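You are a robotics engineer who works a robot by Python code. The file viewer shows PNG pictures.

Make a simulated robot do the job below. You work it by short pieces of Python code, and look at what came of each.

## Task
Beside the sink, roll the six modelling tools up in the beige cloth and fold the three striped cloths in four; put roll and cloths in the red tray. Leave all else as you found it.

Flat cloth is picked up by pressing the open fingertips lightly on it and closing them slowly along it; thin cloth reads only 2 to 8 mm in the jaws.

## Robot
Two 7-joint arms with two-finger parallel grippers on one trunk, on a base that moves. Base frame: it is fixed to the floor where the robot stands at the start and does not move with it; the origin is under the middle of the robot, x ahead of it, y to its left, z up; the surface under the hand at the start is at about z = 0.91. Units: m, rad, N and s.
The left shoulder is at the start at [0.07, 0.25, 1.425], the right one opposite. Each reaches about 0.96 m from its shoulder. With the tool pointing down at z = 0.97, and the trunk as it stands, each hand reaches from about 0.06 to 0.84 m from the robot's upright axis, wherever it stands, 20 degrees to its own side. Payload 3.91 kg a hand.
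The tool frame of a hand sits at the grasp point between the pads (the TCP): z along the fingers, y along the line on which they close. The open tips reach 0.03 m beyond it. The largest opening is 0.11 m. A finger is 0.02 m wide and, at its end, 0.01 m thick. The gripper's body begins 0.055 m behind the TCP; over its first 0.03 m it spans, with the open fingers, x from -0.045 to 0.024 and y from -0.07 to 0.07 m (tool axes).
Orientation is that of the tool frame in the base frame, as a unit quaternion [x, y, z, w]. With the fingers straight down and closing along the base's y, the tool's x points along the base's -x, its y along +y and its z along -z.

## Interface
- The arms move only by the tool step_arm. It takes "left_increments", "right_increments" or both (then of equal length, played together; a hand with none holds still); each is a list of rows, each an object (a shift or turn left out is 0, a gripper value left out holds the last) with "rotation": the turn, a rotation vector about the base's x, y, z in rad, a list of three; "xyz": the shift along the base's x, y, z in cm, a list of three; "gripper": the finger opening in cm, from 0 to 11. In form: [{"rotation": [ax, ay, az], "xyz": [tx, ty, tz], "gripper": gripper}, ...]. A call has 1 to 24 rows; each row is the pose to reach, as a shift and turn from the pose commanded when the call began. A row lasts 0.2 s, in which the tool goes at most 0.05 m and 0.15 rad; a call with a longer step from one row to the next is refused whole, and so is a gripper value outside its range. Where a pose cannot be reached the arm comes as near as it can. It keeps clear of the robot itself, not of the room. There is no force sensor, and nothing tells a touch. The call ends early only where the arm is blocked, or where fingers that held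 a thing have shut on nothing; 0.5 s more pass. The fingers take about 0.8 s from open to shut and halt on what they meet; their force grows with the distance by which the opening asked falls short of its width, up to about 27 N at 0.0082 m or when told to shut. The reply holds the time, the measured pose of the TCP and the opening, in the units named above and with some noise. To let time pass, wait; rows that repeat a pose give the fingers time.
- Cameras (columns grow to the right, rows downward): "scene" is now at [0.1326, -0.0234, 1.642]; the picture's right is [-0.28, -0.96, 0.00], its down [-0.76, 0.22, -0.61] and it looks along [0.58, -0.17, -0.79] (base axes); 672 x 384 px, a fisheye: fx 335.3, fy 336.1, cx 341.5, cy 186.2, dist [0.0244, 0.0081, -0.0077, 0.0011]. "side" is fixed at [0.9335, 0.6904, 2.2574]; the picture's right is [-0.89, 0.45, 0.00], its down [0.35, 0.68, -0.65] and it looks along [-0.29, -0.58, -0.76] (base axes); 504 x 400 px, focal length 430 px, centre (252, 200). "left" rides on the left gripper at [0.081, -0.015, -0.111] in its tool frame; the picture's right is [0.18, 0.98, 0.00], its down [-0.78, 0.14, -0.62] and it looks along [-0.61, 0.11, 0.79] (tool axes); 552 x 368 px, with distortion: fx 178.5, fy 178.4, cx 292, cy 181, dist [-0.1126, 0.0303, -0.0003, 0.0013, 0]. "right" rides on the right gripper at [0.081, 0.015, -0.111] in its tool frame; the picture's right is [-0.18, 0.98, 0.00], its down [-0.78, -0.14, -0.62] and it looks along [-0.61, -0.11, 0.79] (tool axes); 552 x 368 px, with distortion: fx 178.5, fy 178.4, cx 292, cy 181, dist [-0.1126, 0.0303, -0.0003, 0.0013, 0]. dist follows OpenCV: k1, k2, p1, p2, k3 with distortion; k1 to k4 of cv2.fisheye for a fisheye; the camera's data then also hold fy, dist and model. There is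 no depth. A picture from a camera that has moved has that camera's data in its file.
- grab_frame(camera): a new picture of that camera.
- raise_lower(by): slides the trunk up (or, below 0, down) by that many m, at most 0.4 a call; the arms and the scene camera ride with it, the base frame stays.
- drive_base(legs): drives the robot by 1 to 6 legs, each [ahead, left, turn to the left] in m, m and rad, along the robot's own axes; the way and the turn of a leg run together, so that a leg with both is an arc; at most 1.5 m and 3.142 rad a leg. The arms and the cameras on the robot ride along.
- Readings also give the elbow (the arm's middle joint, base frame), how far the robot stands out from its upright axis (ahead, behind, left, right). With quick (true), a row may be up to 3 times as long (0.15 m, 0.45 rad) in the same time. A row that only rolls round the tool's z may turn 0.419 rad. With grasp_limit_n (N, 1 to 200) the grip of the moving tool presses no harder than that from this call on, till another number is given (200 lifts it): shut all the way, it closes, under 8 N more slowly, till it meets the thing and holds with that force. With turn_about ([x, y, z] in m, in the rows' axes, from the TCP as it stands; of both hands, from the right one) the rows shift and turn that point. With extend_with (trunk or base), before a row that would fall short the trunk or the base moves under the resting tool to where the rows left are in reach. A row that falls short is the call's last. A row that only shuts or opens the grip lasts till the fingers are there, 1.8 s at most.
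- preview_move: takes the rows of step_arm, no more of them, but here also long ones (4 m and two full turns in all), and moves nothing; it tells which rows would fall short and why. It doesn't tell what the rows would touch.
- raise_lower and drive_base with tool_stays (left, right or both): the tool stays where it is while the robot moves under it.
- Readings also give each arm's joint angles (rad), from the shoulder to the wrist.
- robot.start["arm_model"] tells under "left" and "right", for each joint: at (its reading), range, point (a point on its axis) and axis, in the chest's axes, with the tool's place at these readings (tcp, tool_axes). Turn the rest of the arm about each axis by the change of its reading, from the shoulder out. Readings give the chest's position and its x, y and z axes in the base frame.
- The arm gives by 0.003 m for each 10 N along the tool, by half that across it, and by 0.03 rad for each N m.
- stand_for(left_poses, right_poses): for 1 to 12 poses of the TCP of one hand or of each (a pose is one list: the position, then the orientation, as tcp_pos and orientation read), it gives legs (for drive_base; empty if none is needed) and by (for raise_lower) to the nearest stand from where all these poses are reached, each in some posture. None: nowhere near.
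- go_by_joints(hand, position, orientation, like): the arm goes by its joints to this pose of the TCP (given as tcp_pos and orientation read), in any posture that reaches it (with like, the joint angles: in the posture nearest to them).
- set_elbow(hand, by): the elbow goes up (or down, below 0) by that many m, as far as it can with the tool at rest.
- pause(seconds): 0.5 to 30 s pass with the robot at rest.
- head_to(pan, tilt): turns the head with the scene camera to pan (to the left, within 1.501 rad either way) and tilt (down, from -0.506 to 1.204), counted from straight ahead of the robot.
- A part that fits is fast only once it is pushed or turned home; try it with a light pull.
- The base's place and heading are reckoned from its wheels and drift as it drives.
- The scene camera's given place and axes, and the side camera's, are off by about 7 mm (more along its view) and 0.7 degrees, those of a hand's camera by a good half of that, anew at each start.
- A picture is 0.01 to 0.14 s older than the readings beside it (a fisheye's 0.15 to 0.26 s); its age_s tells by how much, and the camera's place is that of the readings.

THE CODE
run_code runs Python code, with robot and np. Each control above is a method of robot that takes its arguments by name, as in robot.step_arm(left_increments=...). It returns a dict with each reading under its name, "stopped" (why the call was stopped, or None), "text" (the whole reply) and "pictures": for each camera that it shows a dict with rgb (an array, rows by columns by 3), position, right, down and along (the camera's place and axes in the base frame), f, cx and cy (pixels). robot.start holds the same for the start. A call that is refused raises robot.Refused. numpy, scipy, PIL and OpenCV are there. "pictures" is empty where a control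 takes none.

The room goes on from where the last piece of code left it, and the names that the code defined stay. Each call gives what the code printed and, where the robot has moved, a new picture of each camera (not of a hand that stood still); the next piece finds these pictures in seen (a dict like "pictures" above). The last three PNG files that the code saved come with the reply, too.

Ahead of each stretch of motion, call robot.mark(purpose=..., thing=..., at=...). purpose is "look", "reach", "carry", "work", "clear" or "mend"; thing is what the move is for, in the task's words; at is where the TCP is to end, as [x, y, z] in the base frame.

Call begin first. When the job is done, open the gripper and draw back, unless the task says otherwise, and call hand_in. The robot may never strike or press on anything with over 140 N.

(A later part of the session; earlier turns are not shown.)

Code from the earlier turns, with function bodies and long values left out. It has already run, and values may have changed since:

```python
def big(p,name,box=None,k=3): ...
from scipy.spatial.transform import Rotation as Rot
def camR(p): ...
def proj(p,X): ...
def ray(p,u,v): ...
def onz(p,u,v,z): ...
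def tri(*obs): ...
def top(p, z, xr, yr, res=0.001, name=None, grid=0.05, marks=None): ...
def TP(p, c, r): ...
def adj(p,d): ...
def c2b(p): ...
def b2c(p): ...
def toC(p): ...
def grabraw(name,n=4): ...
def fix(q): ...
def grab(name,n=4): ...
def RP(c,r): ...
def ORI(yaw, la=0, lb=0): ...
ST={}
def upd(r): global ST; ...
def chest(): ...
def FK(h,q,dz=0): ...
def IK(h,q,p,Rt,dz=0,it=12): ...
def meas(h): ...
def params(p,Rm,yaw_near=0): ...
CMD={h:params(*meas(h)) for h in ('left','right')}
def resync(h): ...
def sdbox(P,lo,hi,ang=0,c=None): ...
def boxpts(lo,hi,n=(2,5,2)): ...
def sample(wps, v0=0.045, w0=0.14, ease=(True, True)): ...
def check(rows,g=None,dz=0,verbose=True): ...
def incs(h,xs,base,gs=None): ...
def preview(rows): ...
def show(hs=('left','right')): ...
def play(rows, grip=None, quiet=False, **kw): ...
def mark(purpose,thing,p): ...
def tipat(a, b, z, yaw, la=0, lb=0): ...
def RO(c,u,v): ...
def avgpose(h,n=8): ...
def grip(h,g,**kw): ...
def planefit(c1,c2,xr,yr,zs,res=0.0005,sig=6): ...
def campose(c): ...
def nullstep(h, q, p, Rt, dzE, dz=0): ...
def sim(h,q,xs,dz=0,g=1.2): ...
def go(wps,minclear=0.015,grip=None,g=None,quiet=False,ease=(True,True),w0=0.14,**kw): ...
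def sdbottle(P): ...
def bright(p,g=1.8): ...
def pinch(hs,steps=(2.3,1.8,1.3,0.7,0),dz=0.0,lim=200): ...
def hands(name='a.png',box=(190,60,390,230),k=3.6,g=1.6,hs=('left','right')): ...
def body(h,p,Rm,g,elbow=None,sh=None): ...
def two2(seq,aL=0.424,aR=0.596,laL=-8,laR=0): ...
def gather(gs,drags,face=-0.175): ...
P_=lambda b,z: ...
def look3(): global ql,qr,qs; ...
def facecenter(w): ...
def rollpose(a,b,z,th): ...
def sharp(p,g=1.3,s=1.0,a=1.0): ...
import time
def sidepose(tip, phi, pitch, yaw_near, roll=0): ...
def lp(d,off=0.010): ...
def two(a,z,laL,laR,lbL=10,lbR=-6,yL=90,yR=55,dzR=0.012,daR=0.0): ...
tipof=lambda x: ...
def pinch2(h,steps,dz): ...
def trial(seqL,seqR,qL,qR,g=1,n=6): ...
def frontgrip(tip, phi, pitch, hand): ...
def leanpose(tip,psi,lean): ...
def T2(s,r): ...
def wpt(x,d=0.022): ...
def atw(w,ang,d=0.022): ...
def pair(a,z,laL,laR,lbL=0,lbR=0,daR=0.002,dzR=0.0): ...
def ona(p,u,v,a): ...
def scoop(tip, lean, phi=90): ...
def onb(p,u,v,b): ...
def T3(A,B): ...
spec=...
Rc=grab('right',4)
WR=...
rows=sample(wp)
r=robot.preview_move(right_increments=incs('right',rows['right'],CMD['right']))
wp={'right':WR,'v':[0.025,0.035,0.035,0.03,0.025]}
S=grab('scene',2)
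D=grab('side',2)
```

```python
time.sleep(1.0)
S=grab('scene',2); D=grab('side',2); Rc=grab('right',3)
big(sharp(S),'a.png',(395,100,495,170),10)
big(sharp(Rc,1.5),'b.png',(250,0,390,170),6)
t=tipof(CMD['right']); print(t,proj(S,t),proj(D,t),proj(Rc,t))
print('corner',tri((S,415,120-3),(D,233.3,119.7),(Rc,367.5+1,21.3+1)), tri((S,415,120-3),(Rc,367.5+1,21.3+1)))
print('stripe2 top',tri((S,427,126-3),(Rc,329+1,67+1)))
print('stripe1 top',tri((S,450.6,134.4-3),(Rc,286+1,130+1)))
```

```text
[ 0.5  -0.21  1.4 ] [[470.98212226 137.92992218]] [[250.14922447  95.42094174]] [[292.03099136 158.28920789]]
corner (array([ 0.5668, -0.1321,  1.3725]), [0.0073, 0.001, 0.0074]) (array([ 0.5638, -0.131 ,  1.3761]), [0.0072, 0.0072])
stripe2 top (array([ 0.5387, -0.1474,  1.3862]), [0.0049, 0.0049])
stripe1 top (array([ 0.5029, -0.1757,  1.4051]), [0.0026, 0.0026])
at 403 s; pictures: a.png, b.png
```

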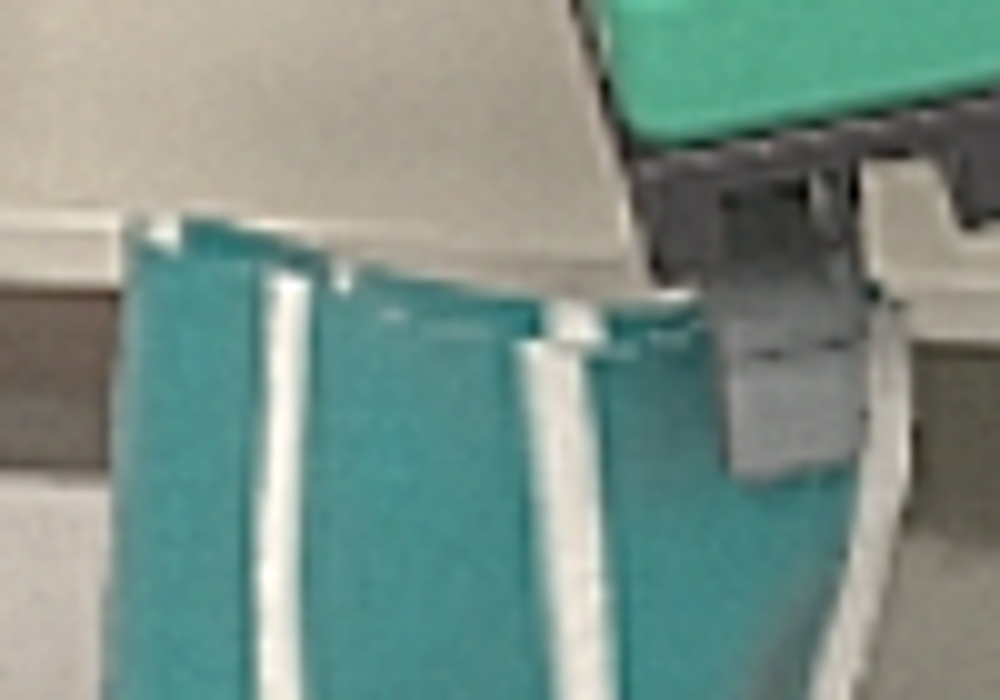

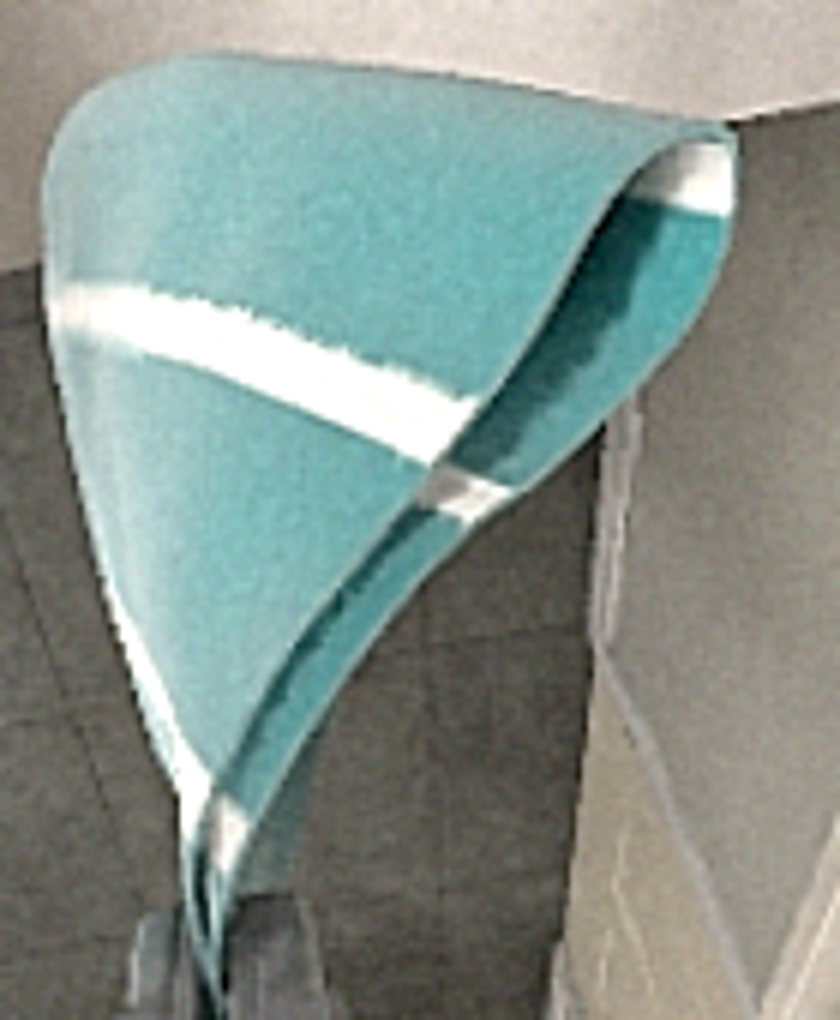

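```python
o=(2,5)
Cn,e=tri((S,408.5-o[0],122.2-o[1]),(Rc,370.8+1,20.8+1)); print('corner',Cn,e)
S2,e=tri((S,424-o[0],127.7-o[1]),(Rc,325.5+1,72+1)); print('s2',S2,e)
S1,e=tri((S,450.5-o[0],134.3-o[1]),(Rc,283+1,131+1)); print('s1',S1,e)
Lc=grab('left',2)
# fold edge lower point: scene (407.5,175), side (245,135)
for v in (150,175,200):
    print(v,[ (a,ona(S,407.5-o[0],v-o[1],a).round(3),proj(D,ona(S,407.5-o[0],v-o[1],a)).round(0)) for a in (0.50,0.53)])
big(sharp(D),'b.png',(215,85,285,175),11)
```

```text
corner [ 0.5655 -0.1244  1.3752] [0.0005, 0.0005]
s2 [ 0.5345 -0.1422  1.3924] [0.0005, 0.0005]
s1 [ 0.5013 -0.1711  1.4104] [0.0024, 0.0024]
150 [(0.5, array([ 0.5  , -0.116,  1.379]), array([[255., 119.]])), (0.53, array([ 0.53 , -0.124,  1.349]), array([[246., 126.]]))]
175 [(0.5, array([ 0.5  , -0.125,  1.324]), array([[255., 131.]])), (0.53, array([ 0.53 , -0.133,  1.289]), array([[245., 138.]]))]
200 [(0.5, array([ 0.5  , -0.135,  1.258]), array([[254., 143.]])), (0.53, array([ 0.53 , -0.145,  1.217]), array([[245., 151.]]))]
at 403 s; pictures: b.png
```

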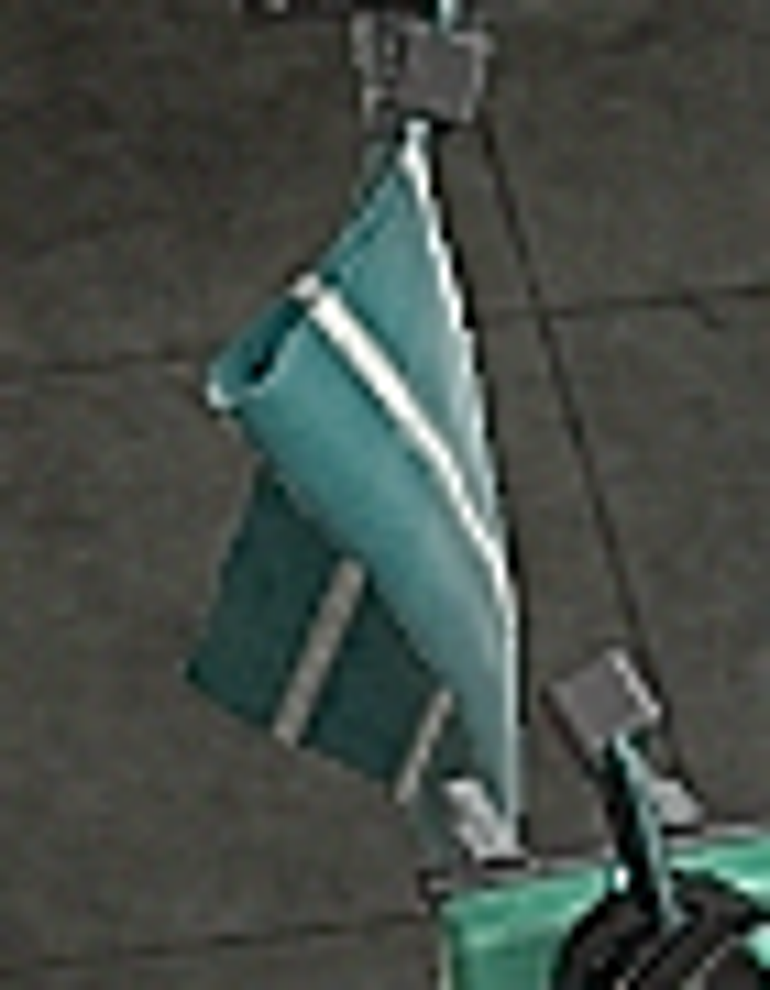

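```python
t0=tipof(CMD['right']); R0r=ORI(*CMD['right'][3:])
def turned(tip,dpsi):
    Rn=Rot.from_euler('z',dpsi,degrees=True).as_matrix()@R0r
    return params(np.array(tip)-0.03*Rn[:,2],Rn,-60)
dpsi=66; tipR=np.array([0.55,-0.19,1.42])
PR=turned(tipR,dpsi); Rz=Rot.from_euler('z',dpsi,degrees=True).as_matrix()
Cp=tipR+Rz@(Cn-t0); print(PR.round(2),Cp.round(3))
phi=27+dpsi-180
def udir(phi,pitch):
    ph,pt=np.radians([phi,pitch]); return np.array([np.cos(ph)*np.cos(pt),np.sin(ph)*np.cos(pt),-np.sin(pt)])
PL0=sidepose(Cp-0.035*udir(phi,36),phi,36,100); PL1=sidepose(Cp+0.026*udir(phi,36),phi,36,100); print(PL1.round(2))
bL,bR=0.076,-0.042
def pr2(a,z,la,lbL=30,lbR=-14): return tipat(a,bL,z,90,la,lbL),tipat(a+0.002,bR,z,-90,la,lbR)
seq=[(PL0,PR),(PL1,PR),pr2(0.60,1.50,0),pr2(0.66,1.52,-3),pr2(0.80,1.52,-18),pr2(0.90,1.50,-28),pr2(0.935,1.41,-28),pr2(0.91,1.385,-28),pr2(0.85,1.35,-26),pr2(0.785,1.285,-24)]
prev={h:CMD[h].copy() for h in CMD}
_=trial([s[0] for s in seq],[s[1] for s in seq],np.array(ST['left_joint angles']),np.array(ST['right_joint angles']))
```

```text
[  0.54  -0.19   1.45 -24.   -18.27   8.13] [ 0.498 -0.095  1.395]
[ 5.000e-01 -9.000e-02  1.400e+00  9.300e+01 -2.830e+00  5.393e+01]
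l e0.000 lim0.33(j4) el[0.4  0.47 1.59] (0.127, 'bottle', 'body') | r e0.000 lim0.18(j6) el[ 0.41 -0.52  1.59] (0.229, 'tray', 'body') arms 0.067
l e0.000 lim0.38(j4) el[0.44 0.42 1.59] (0.169, 'tray', 'body') | r e0.000 lim0.27(j6) el[ 0.41 -0.52  1.59] (0.248, 'tray', 'body') arms 0.020
l e0.000 lim0.46(j6) el[0.38 0.48 1.64] (0.173, 'tray', 'body') | r e0.000 lim0.29(j6) el[ 0.46 -0.42  1.6 ] (0.254, 'tray', 'body') arms 0.014
l e0.000 lim0.70(j6) el[0.4  0.45 1.64] (0.257, 'tray', 'body') | r e0.000 lim0.35(j6) el[ 0.47 -0.39  1.61] (0.278, 'tray', 'body') arms 0.014
l e0.000 lim0.72(j6) el[0.44 0.39 1.63] (0.248, 'tray', 'body') | r e0.000 lim0.37(j6) el[ 0.48 -0.34  1.61] (0.267, 'tray', 'body') arms 0.014
l e0.000 lim0.73(j2) el[0.47 0.33 1.6 ] (0.212, 'tray', 'body') | r e0.000 lim0.45(j2) el[ 0.49 -0.28  1.59] (0.231, 'tray', 'body') arms 0.012
l e0.000 lim0.62(j4) el[0.49 0.31 1.55] (0.122, 'tray', 'body') | r e0.000 lim0.36(j2) el[ 0.5  -0.24  1.55] (0.141, 'tray', 'body') arms 0.012
l e0.000 lim0.67(j2) el[0.48 0.34 1.55] (0.097, 'tray', 'body') | r e0.000 lim0.39(j2) el[ 0.5  -0.3   1.53] (0.116, 'tray', 'body') arms 0.012
l e0.000 lim0.77(j3) el[0.46 0.4  1.55] (0.065, 'tray', 'body') | r e0.000 lim0.53(j2) el[ 0.49 -0.36  1.52] (0.085, 'tray', 'body') arms 0.013
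l e0.000 lim0.67(j3) el[0.44 0.43 1.54] (0.013, 'tray', 'body') | r e0.000 lim0.67(j2) el[ 0.49 -0.4   1.5 ] (0.028, 'tray', 'body') arms 0.013
at 403 s; pictures: none, as the robot has not moved
```

```python
PL0=sidepose(Cp-0.04*udir(phi,33),phi,33,100)
wp={'left':[PL0],'right':[PR],'v':[0.025]}
rows=sample(wp,w0=0.11); check(rows,g=4.5); r=robot.preview_move(**{h+'_increments':incs(h,rows[h],CMD[h]) for h in ('left','right')}); print(r['text'][:200])
if 'every row' in r['text']:
    mark('reach','teal striped cloth',sidepose(Cp+0.026*udir(phi,33),phi,33,100))
    go(wp,w0=0.11,grip={'left':{2:4.6}})
    time.sleep(2.0)
    S=grab('scene',2); D=grab('side',2); Lc=grab('left',3)
    big(sharp(S),'a.png',(330,60,510,270),5)
    big(sharp(D),'b.png',(200,60,320,210),6)
    hands('c.png',box=(170,0,410,220),k=3.2,g=1.7)
```

```text
left rows 12 ik err 0.0001 lim 0.33 q [ 1.82  0.75 -1.75  2.15 -1.17  0.49 -0.3 ] elbow [0.397 0.48  1.572]
right rows 12 ik err 0.0002 lim 0.17 q [ 1.87  0.71 -1.54  2.11 -1.6   1.73 -1.34] elbow [ 0.407 -0.521  1.593]
{}
every row is in reach
left rows 12 ik err 0.0001 lim 0.33 q [ 1.82  0.75 -1.75  2.15 -1.17  0.49 -0.3 ] elbow [0.397 0.48  1.572]
right rows 12 ik err 0.0002 lim 0.17 q [ 1.87  0.71 -1.54  2.11 -1.6   1.73 -1.34] elbow [ 0.407 -0.521  1.593]
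{}
left at [ 0.4951 -0.0364  1.434 ] [93.1 -2.6 57.3] err mm [-0.2  0.3  0.7] w 0.0463 elbow [0.395 0.481 1.573] q [ 1.82  0.76 -1.74  2.17 -1.16  0.49 -0.3 ]
right at [ 0.5382 -0.1868  1.4489] [-24.4 -18.3   7.9] err mm [-2.4 -1.   0.7] w 0.0029 elbow [ 0.395 -0.523  1.626] q [ 1.99  0.71 -1.66  2.13 -1.55  1.65 -1.32]
t 406.3 chest z 1.4991
at 407 s; pictures: scene, right, left, side, a.png, b.png, c.png
```

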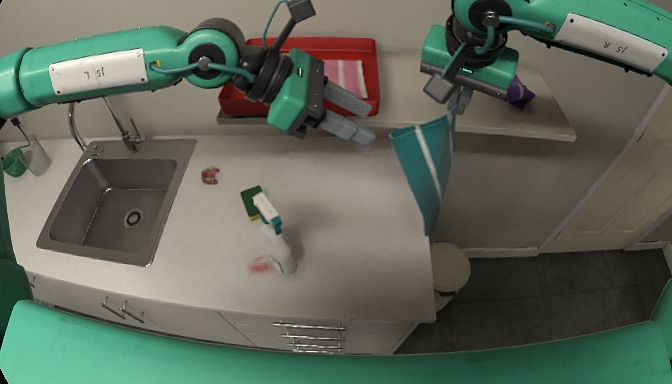

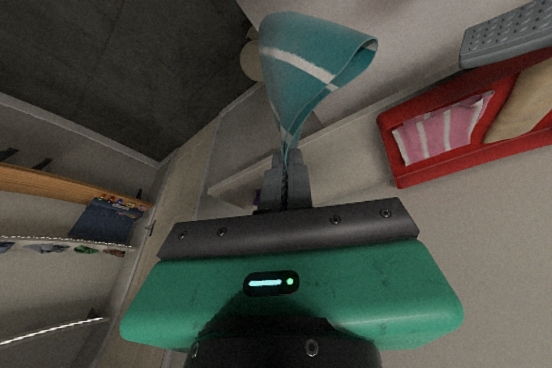

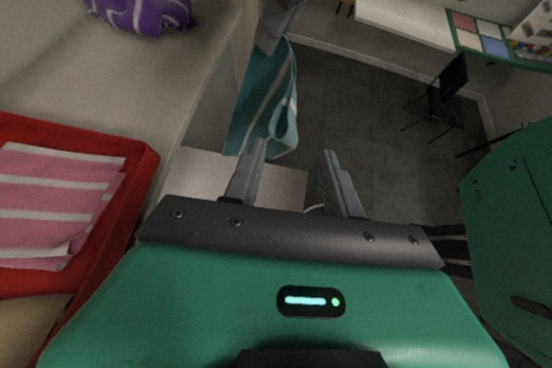

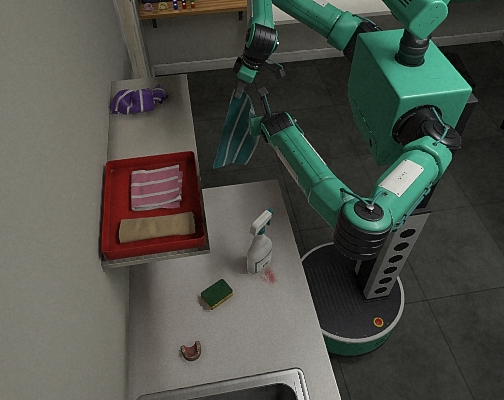

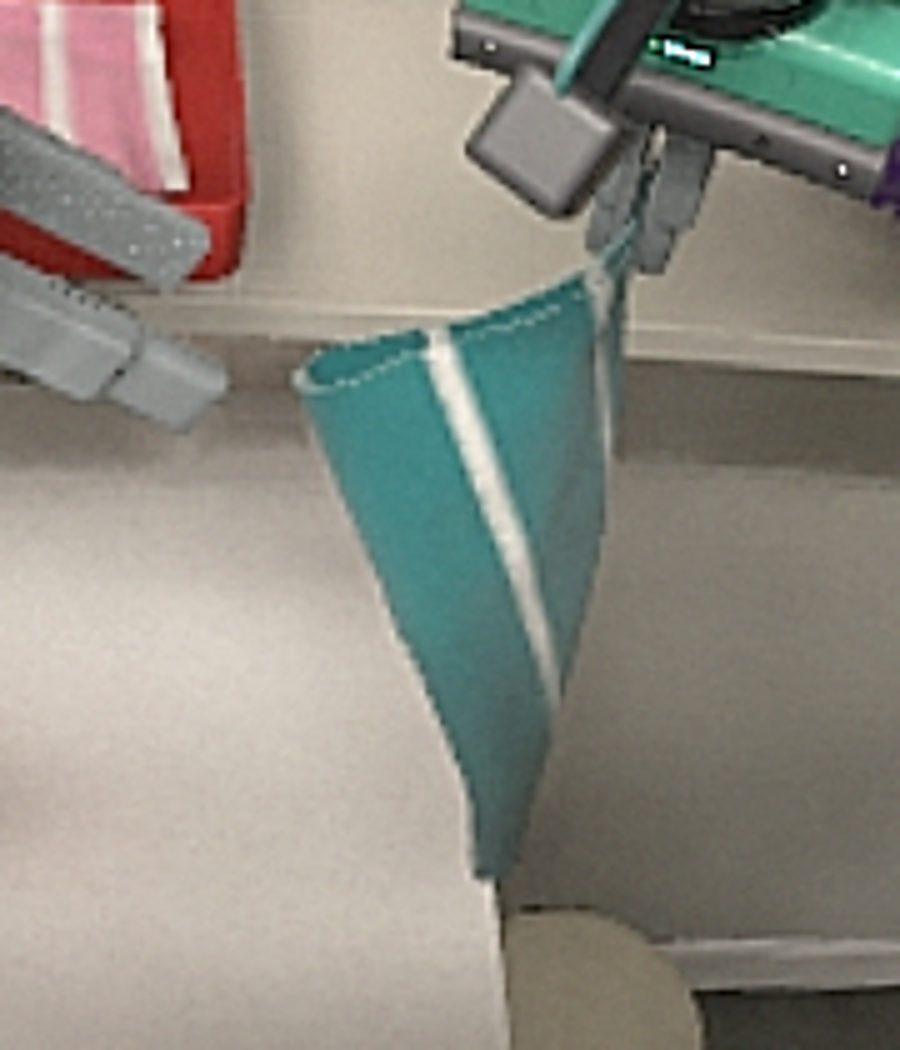

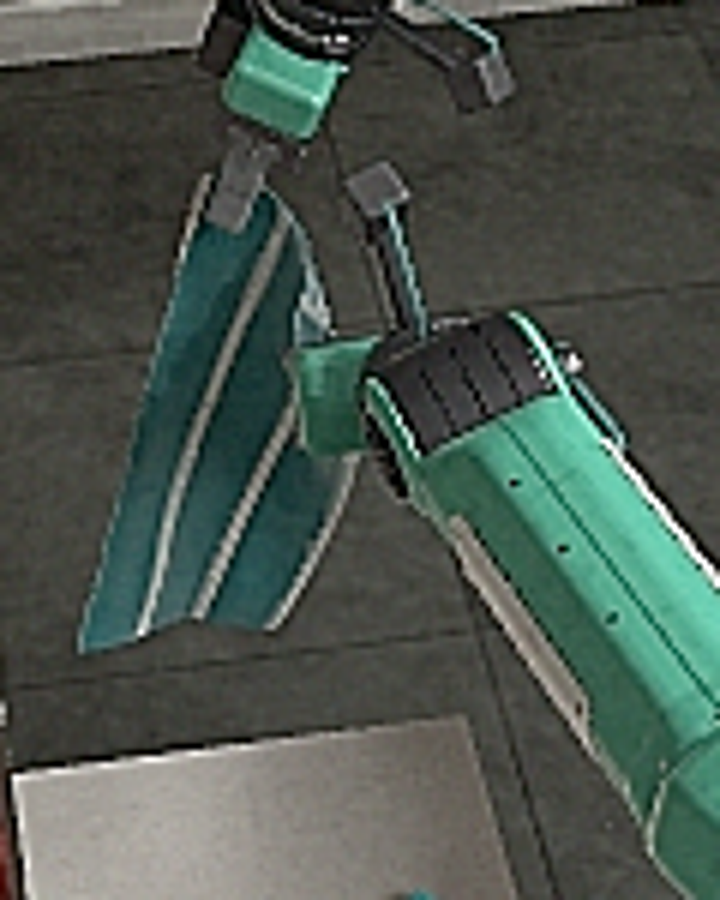

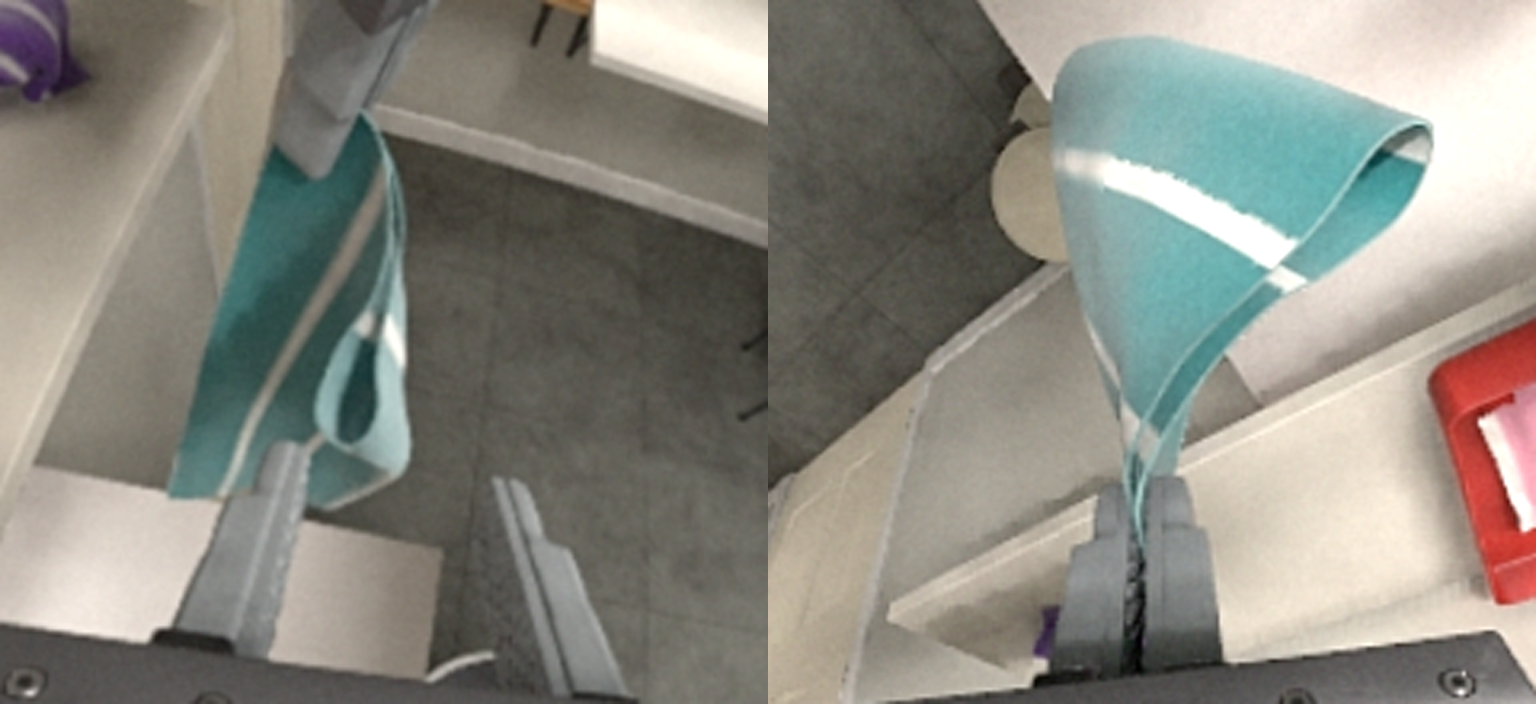

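```python
time.sleep(1.5)
S=grab('scene',2); Lc=grab('left',3); Rc=grab('right',2)
big(sharp(S),'a.png',(350,95,450,175),10)
big(sharp(Lc,1.5),'b.png',(240,70,350,180),9)
xm,Rm=meas('left'); tm=xm+0.03*Rm[:,2]
for s in (-1,1):
    X=tm+s*Rm[:,1]*0.023+0.009*Rm[:,0]; print(X.round(4),proj(S,X),proj(Lc,X))
X,e=tri((S,389.4-1,136-4),(Lc,278.8,138.4)); print(X,e,(Rm.T@(X-tm)).round(4))
```

```text
[ 0.5195 -0.0654  1.4252] [[372.09744114 109.72346257]] [[268.0091499  139.40110113]]
[ 0.4736 -0.0677  1.4256] [[375.06641621 132.58314478]] [[320.24891227 148.2497232 ]]
[ 0.5117 -0.0905  1.3915] [0.0007, 0.0007] [-0.0061 -0.0142  0.039 ]
at 407 s; pictures: a.png, b.png
```

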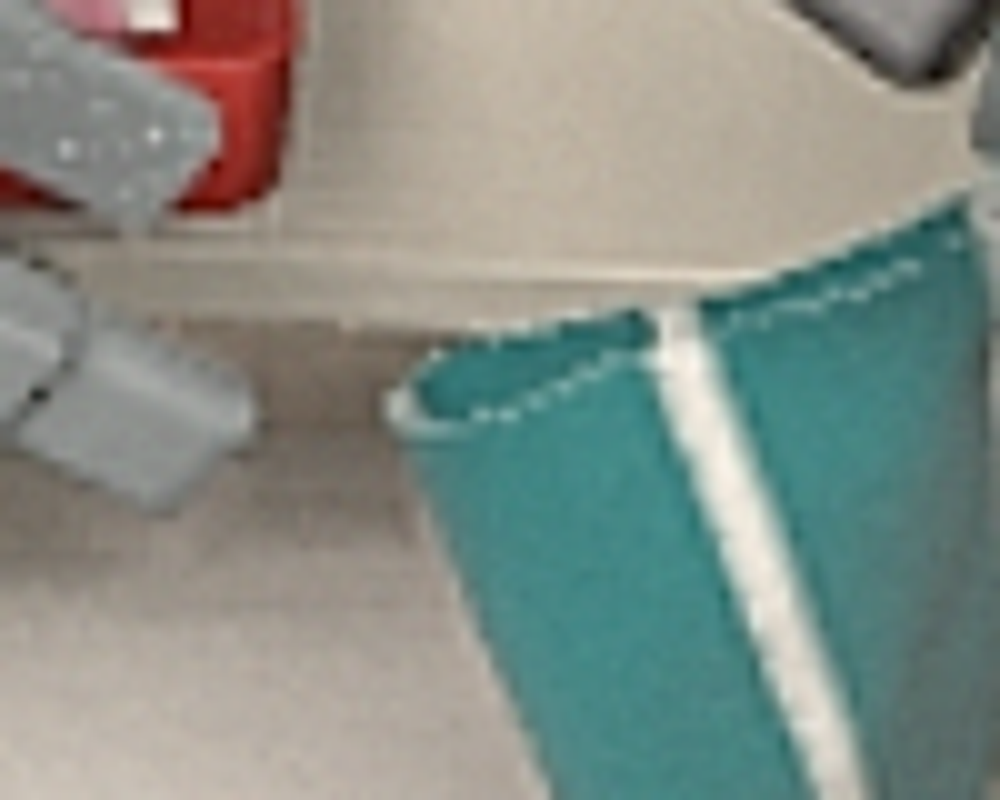

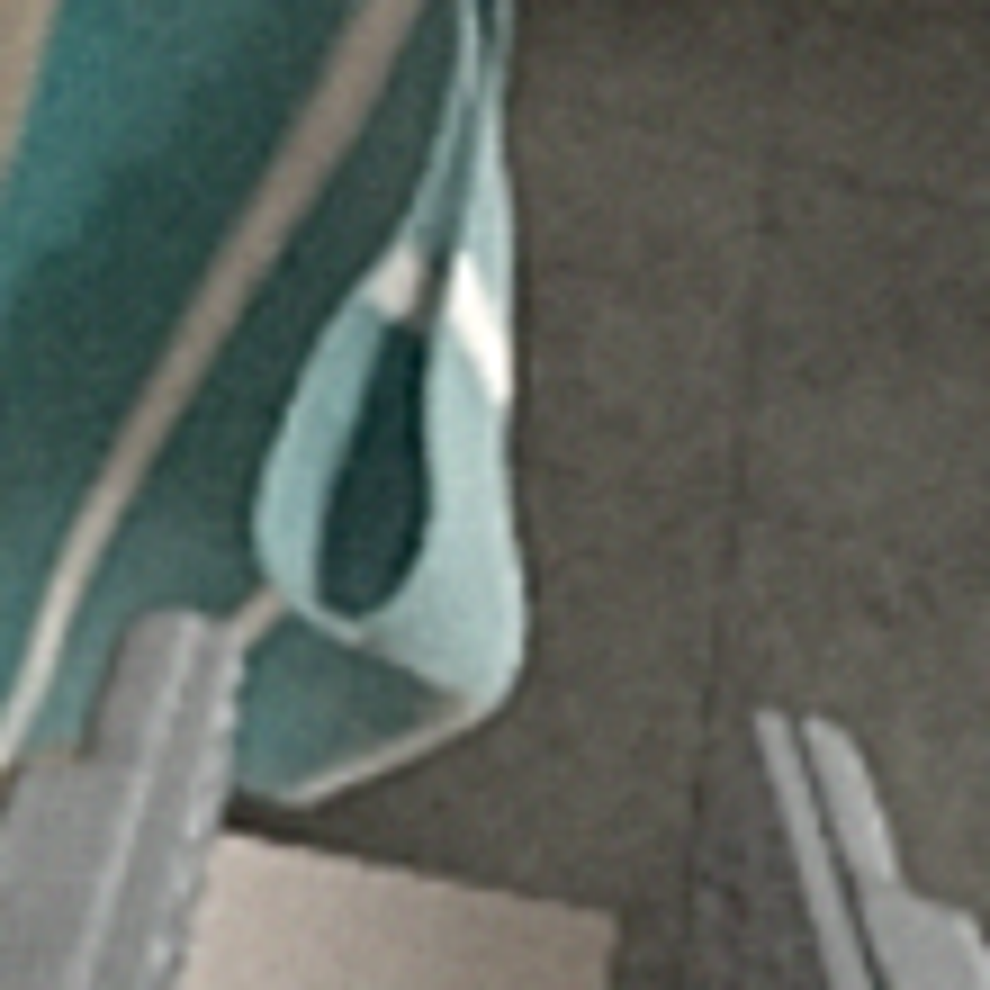

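```python
X,e=tri((S,389,136-0.5),(Lc,278.8-1.2,138.4)); d=Rm.T@(X-tm); print(X,e,d.round(4))
Rl=ORI(*CMD['left'][3:])
P1=CMD['left'].copy(); P1[:3]+=Rl@np.array([d[0]*0.8,d[1],0.022])
P=CMD['left'].copy(); P[:3]+=Rl@np.array([d[0],d[1],d[2]+0.026])
go({'left':[P1,P],'v':[0.02,0.02]},minclear=0.012)
Lc=grab('left',2); big(sharp(Lc,1.5),'b.png',(230,60,370,220),6)
S=grab('scene',2); big(sharp(S),'a.png',(350,75,480,195),8)
```

```text
[ 0.5127 -0.0931  1.3846] [0.0005, 0.0005] [-0.0105 -0.0151  0.045 ]
left rows 5 ik err 0.0000 lim 0.38 q [ 1.78  0.58 -1.84  2.06 -1.3   0.37 -0.21] elbow [0.438 0.426 1.567]
{'arms': (0.036, 'cam', 'body', 4)}
left at [ 0.5124 -0.0893  1.3867] [93.1 -2.6 57.3] err mm [-0.8  0.4  0.8] w 0.0463 elbow [0.436 0.428 1.566] q [ 1.78  0.59 -1.83  2.07 -1.31  0.37 -0.2 ]
t 408.8 chest z 1.4991
at 410 s; pictures: scene, left, side, b.png, a.png
```

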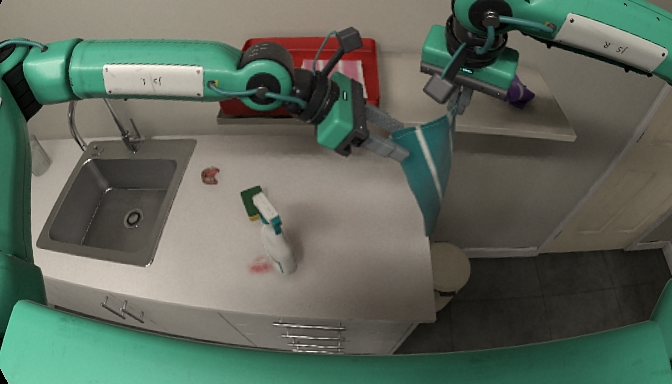

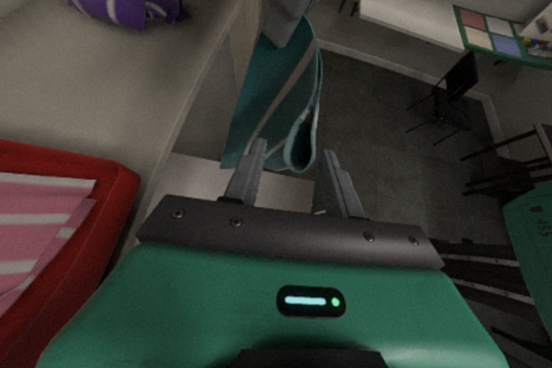

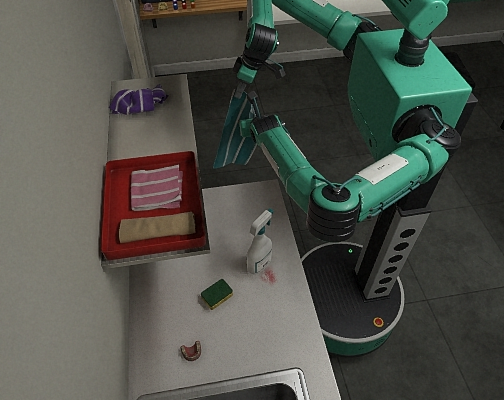

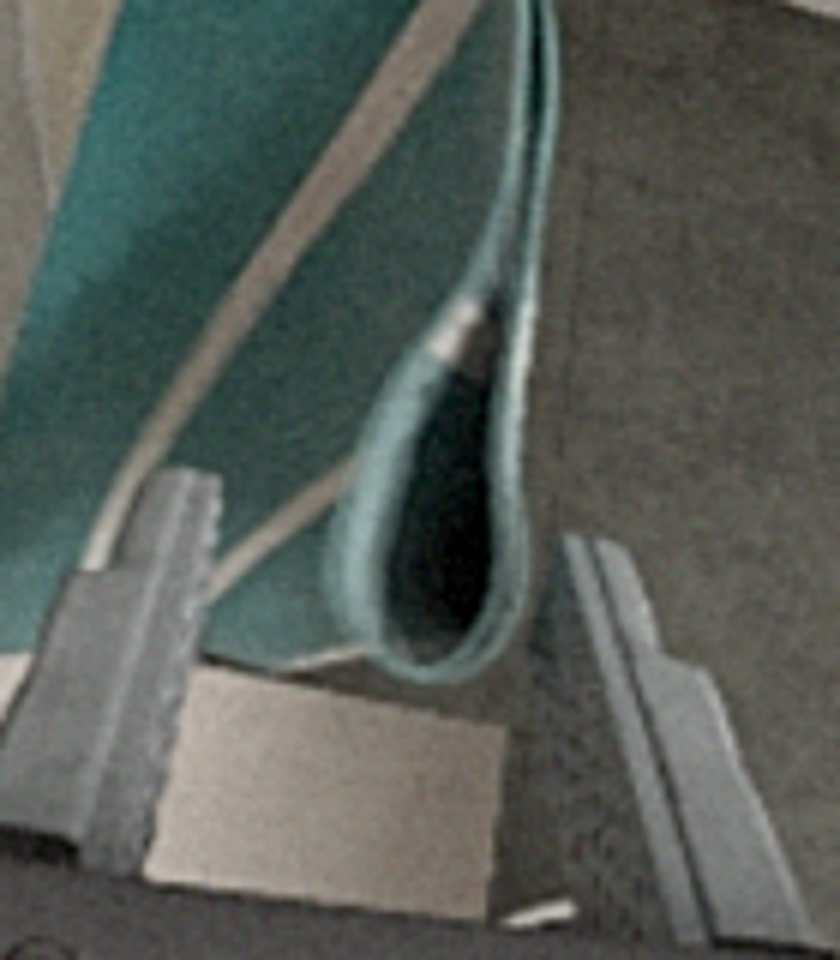

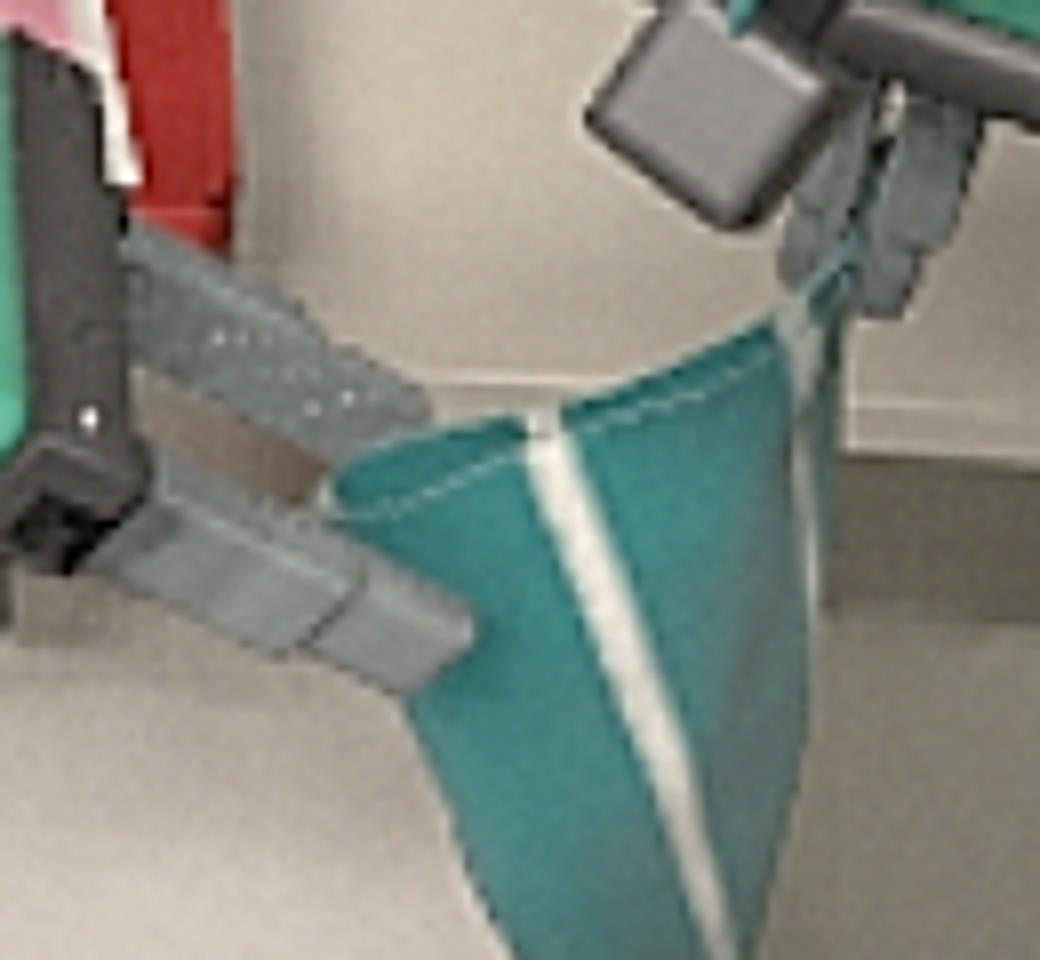

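```python
grip('left',0)
bL,bR=0.074,-0.040
def pr2(a,z,la,lbL=34,lbR=-15): return tipat(a,bL,z,90,la,lbL),tipat(a+0.002,bR,z,-90,la,lbR)
E=pr2(0.62,1.50,0)
tl,tr=tipof(CMD['left']),tipof(CMD['right']); print(tl,tr)
WL,WR=[],[]
for f in (0.33,0.66):
    c=(tl+tr)/2*(1-f)+(tipof(E[0])+tipof(E[1]))/2*f
    d=(tl-tr)*(1-f)+(tipof(E[0])-tipof(E[1]))*f; d*= (0.098+0.016*f)/np.linalg.norm(d)
    aL=CMD['left'][3:]*(1-f)+E[0][3:]*f; aR=CMD['right'][3:]*(1-f)+E[1][3:]*f
    aR=aR+np.array([0,0,-5])
    WL.append(tipat(*(c+d/2),*aL)); WR.append(tipat(*(c-d/2),*aR))
wp={'left':WL+[E[0]],'right':WR+[E[1]],'v':[0.025]*3}
rows=sample(wp,w0=0.11); res=check(rows); r=robot.preview_move(**{h+'_increments':incs(h,rows[h],CMD[h]) for h in ('left','right')}); print(r['text'][:200])
print(np.round([np.linalg.norm(tipof(l)-tipof(r_)) for l,r_ in zip(rows['left'],rows['right'])],3))
```

```text
grip [0.0026] None
[ 0.51458812 -0.11478391  1.36953147] [ 0.55 -0.19  1.42]
left rows 14 ik err 0.0000 lim 0.46 q [ 1.97  0.74 -1.65  1.65 -0.9   1.26 -0.67] elbow [0.385 0.476 1.617]
right rows 14 ik err 0.0002 lim 0.38 q [ 1.94  0.41 -1.55  1.51 -1.13  1.52 -0.42] elbow [ 0.453 -0.418  1.637]
{'arms': (0.024, 'cam', 'cam', 13)}
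every row is in reach
[0.098 0.099 0.1   0.102 0.103 0.104 0.106 0.107 0.108 0.11  0.111 0.112
 0.113 0.114]
at 411 s; pictures: scene, left, side
```

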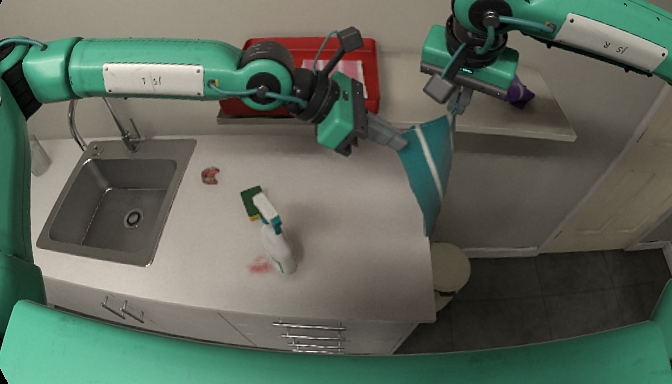

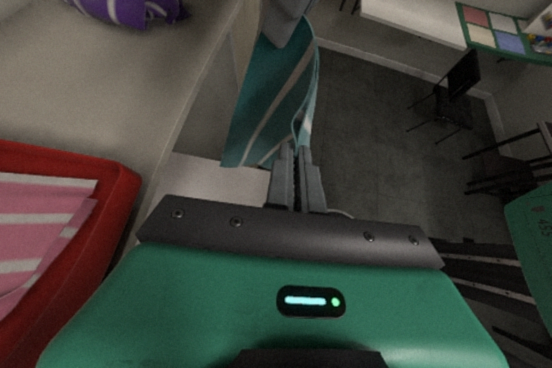

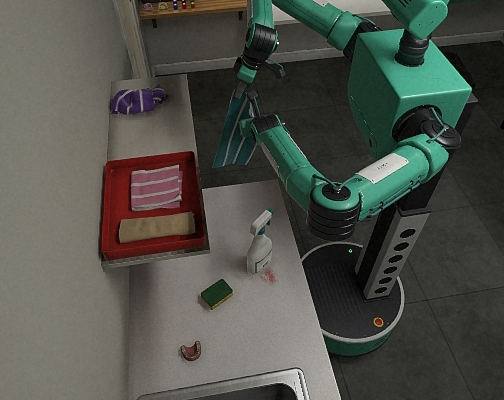

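```python
mark('carry','teal striped cloth',E[1])
go(wp,w0=0.11)
S=grab('scene',2); D=grab('side',2)
big(sharp(S),'a.png',(250,20,450,230),5)
big(sharp(D),'b.png',(100,90,300,270),5)
hands('c.png',box=(170,0,410,220),k=3.2,g=1.5)
```

```text
left rows 14 ik err 0.0000 lim 0.46 q [ 1.97  0.74 -1.65  1.65 -0.9   1.26 -0.67] elbow [0.385 0.476 1.617]
right rows 14 ik err 0.0002 lim 0.38 q [ 1.94  0.41 -1.55  1.51 -1.13  1.52 -0.42] elbow [ 0.453 -0.418  1.637]
{'arms': (0.024, 'cam', 'cam', 13)}
left at [0.6184 0.0905 1.5253] [90.1  0.4 34.6] err mm [-1.6 -0.3  0.4] w 0.0026 elbow [0.382 0.479 1.62 ] q [ 1.98  0.75 -1.65  1.68 -0.89  1.25 -0.66]
right at [ 0.6193 -0.0445  1.5304] [-90.1  -0.2 -15.2] err mm [-2.7  3.2  1.4] w 0.0029 elbow [ 0.449 -0.421  1.643] q [ 1.96  0.42 -1.56  1.54 -1.12  1.5  -0.4 ]
t 414.2 chest z 1.5001
at 416 s; pictures: scene, right, left, side, a.png, b.png, c.png
```

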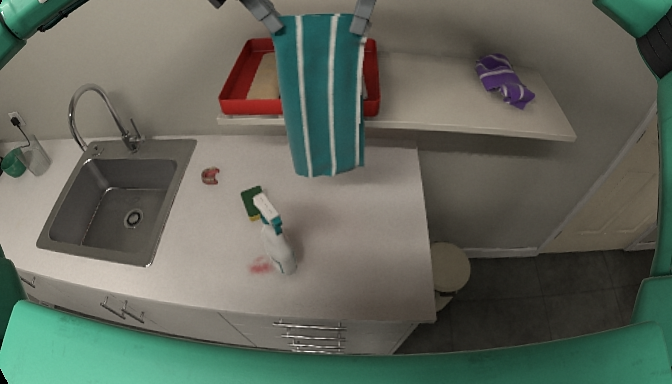

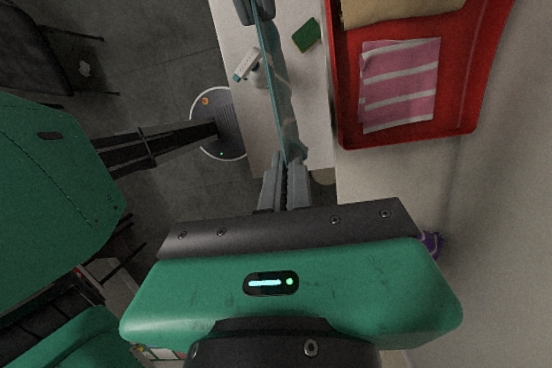

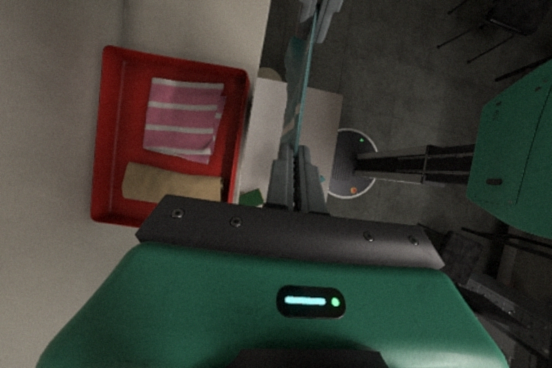

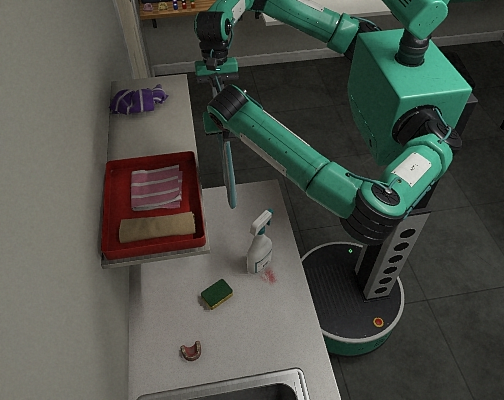

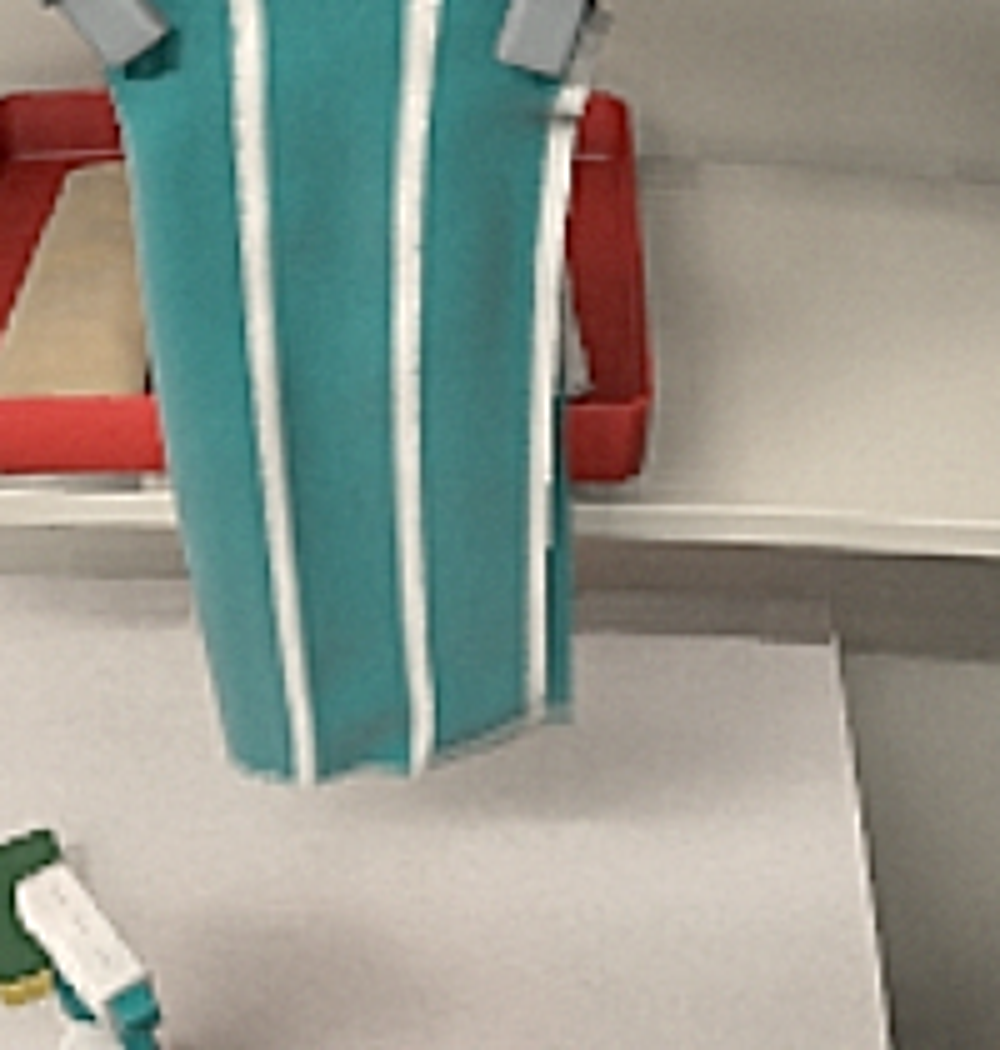

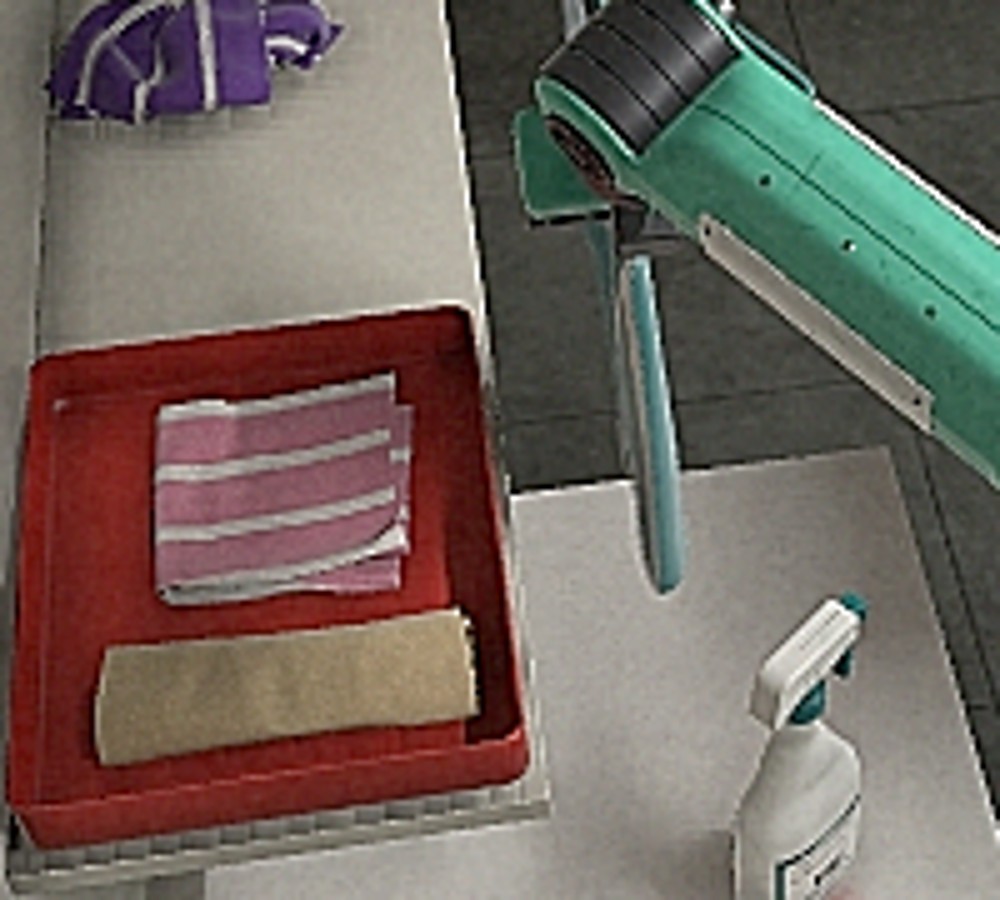

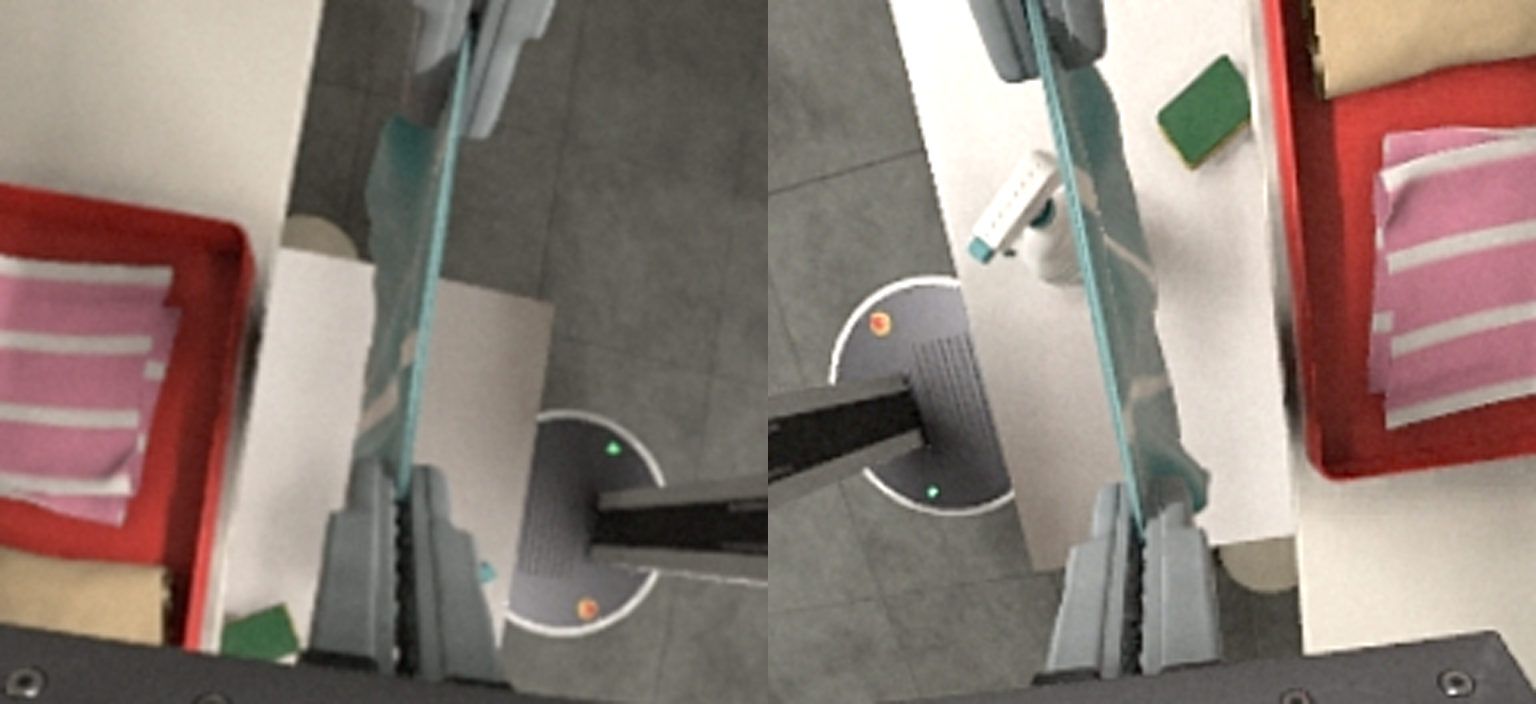

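```python
bL,bR=0.070,-0.036
def pr2(a,z,la,lbL=36,lbR=-15): return tipat(a,bL,z,90,la,lbL),tipat(a+0.002,bR,z,-90,la,lbR)
seq=[pr2(0.66,1.512,-4),pr2(0.73,1.51,-12),pr2(0.80,1.49,-20),pr2(0.87,1.465,-27),pr2(0.915,1.45,-31)]
wp={'left':[s[0] for s in seq],'right':[s[1] for s in seq],'v':[0.025,0.025,0.025,0.02,0.015]}
rows=sample(wp,w0=0.11); res=check(rows); r=robot.preview_move(**{h+'_increments':incs(h,rows[h],CMD[h]) for h in ('left','right')}); print(r['text'][:200])
Lc=grab('left',3); Rc=grab('right',3)
top(Lc,1.262,(0.68,1.0),(-0.12,0.27),0.0005,'a.png'); top(Rc,1.262,(0.68,1.0),(-0.12,0.27),0.0005,'b.png')
```

```text
left rows 15 ik err 0.0000 lim 0.76 q [ 1.73  0.37 -1.63  0.87 -1.12  0.9  -1.18] elbow [0.476 0.351 1.56 ]
right rows 15 ik err 0.0000 lim 0.48 q [ 1.78  0.08 -1.65  0.7  -1.49  1.1  -0.93] elbow [ 0.496 -0.289  1.584]
{('left', 'wall'): (0.038, 'body', 14), ('right', 'wall'): (0.043, 'body', 14), 'arms': (0.019, 'cam', 'cam', 13)}
every row is in reach
at 416 s; pictures: scene, side, a.png, b.png
```

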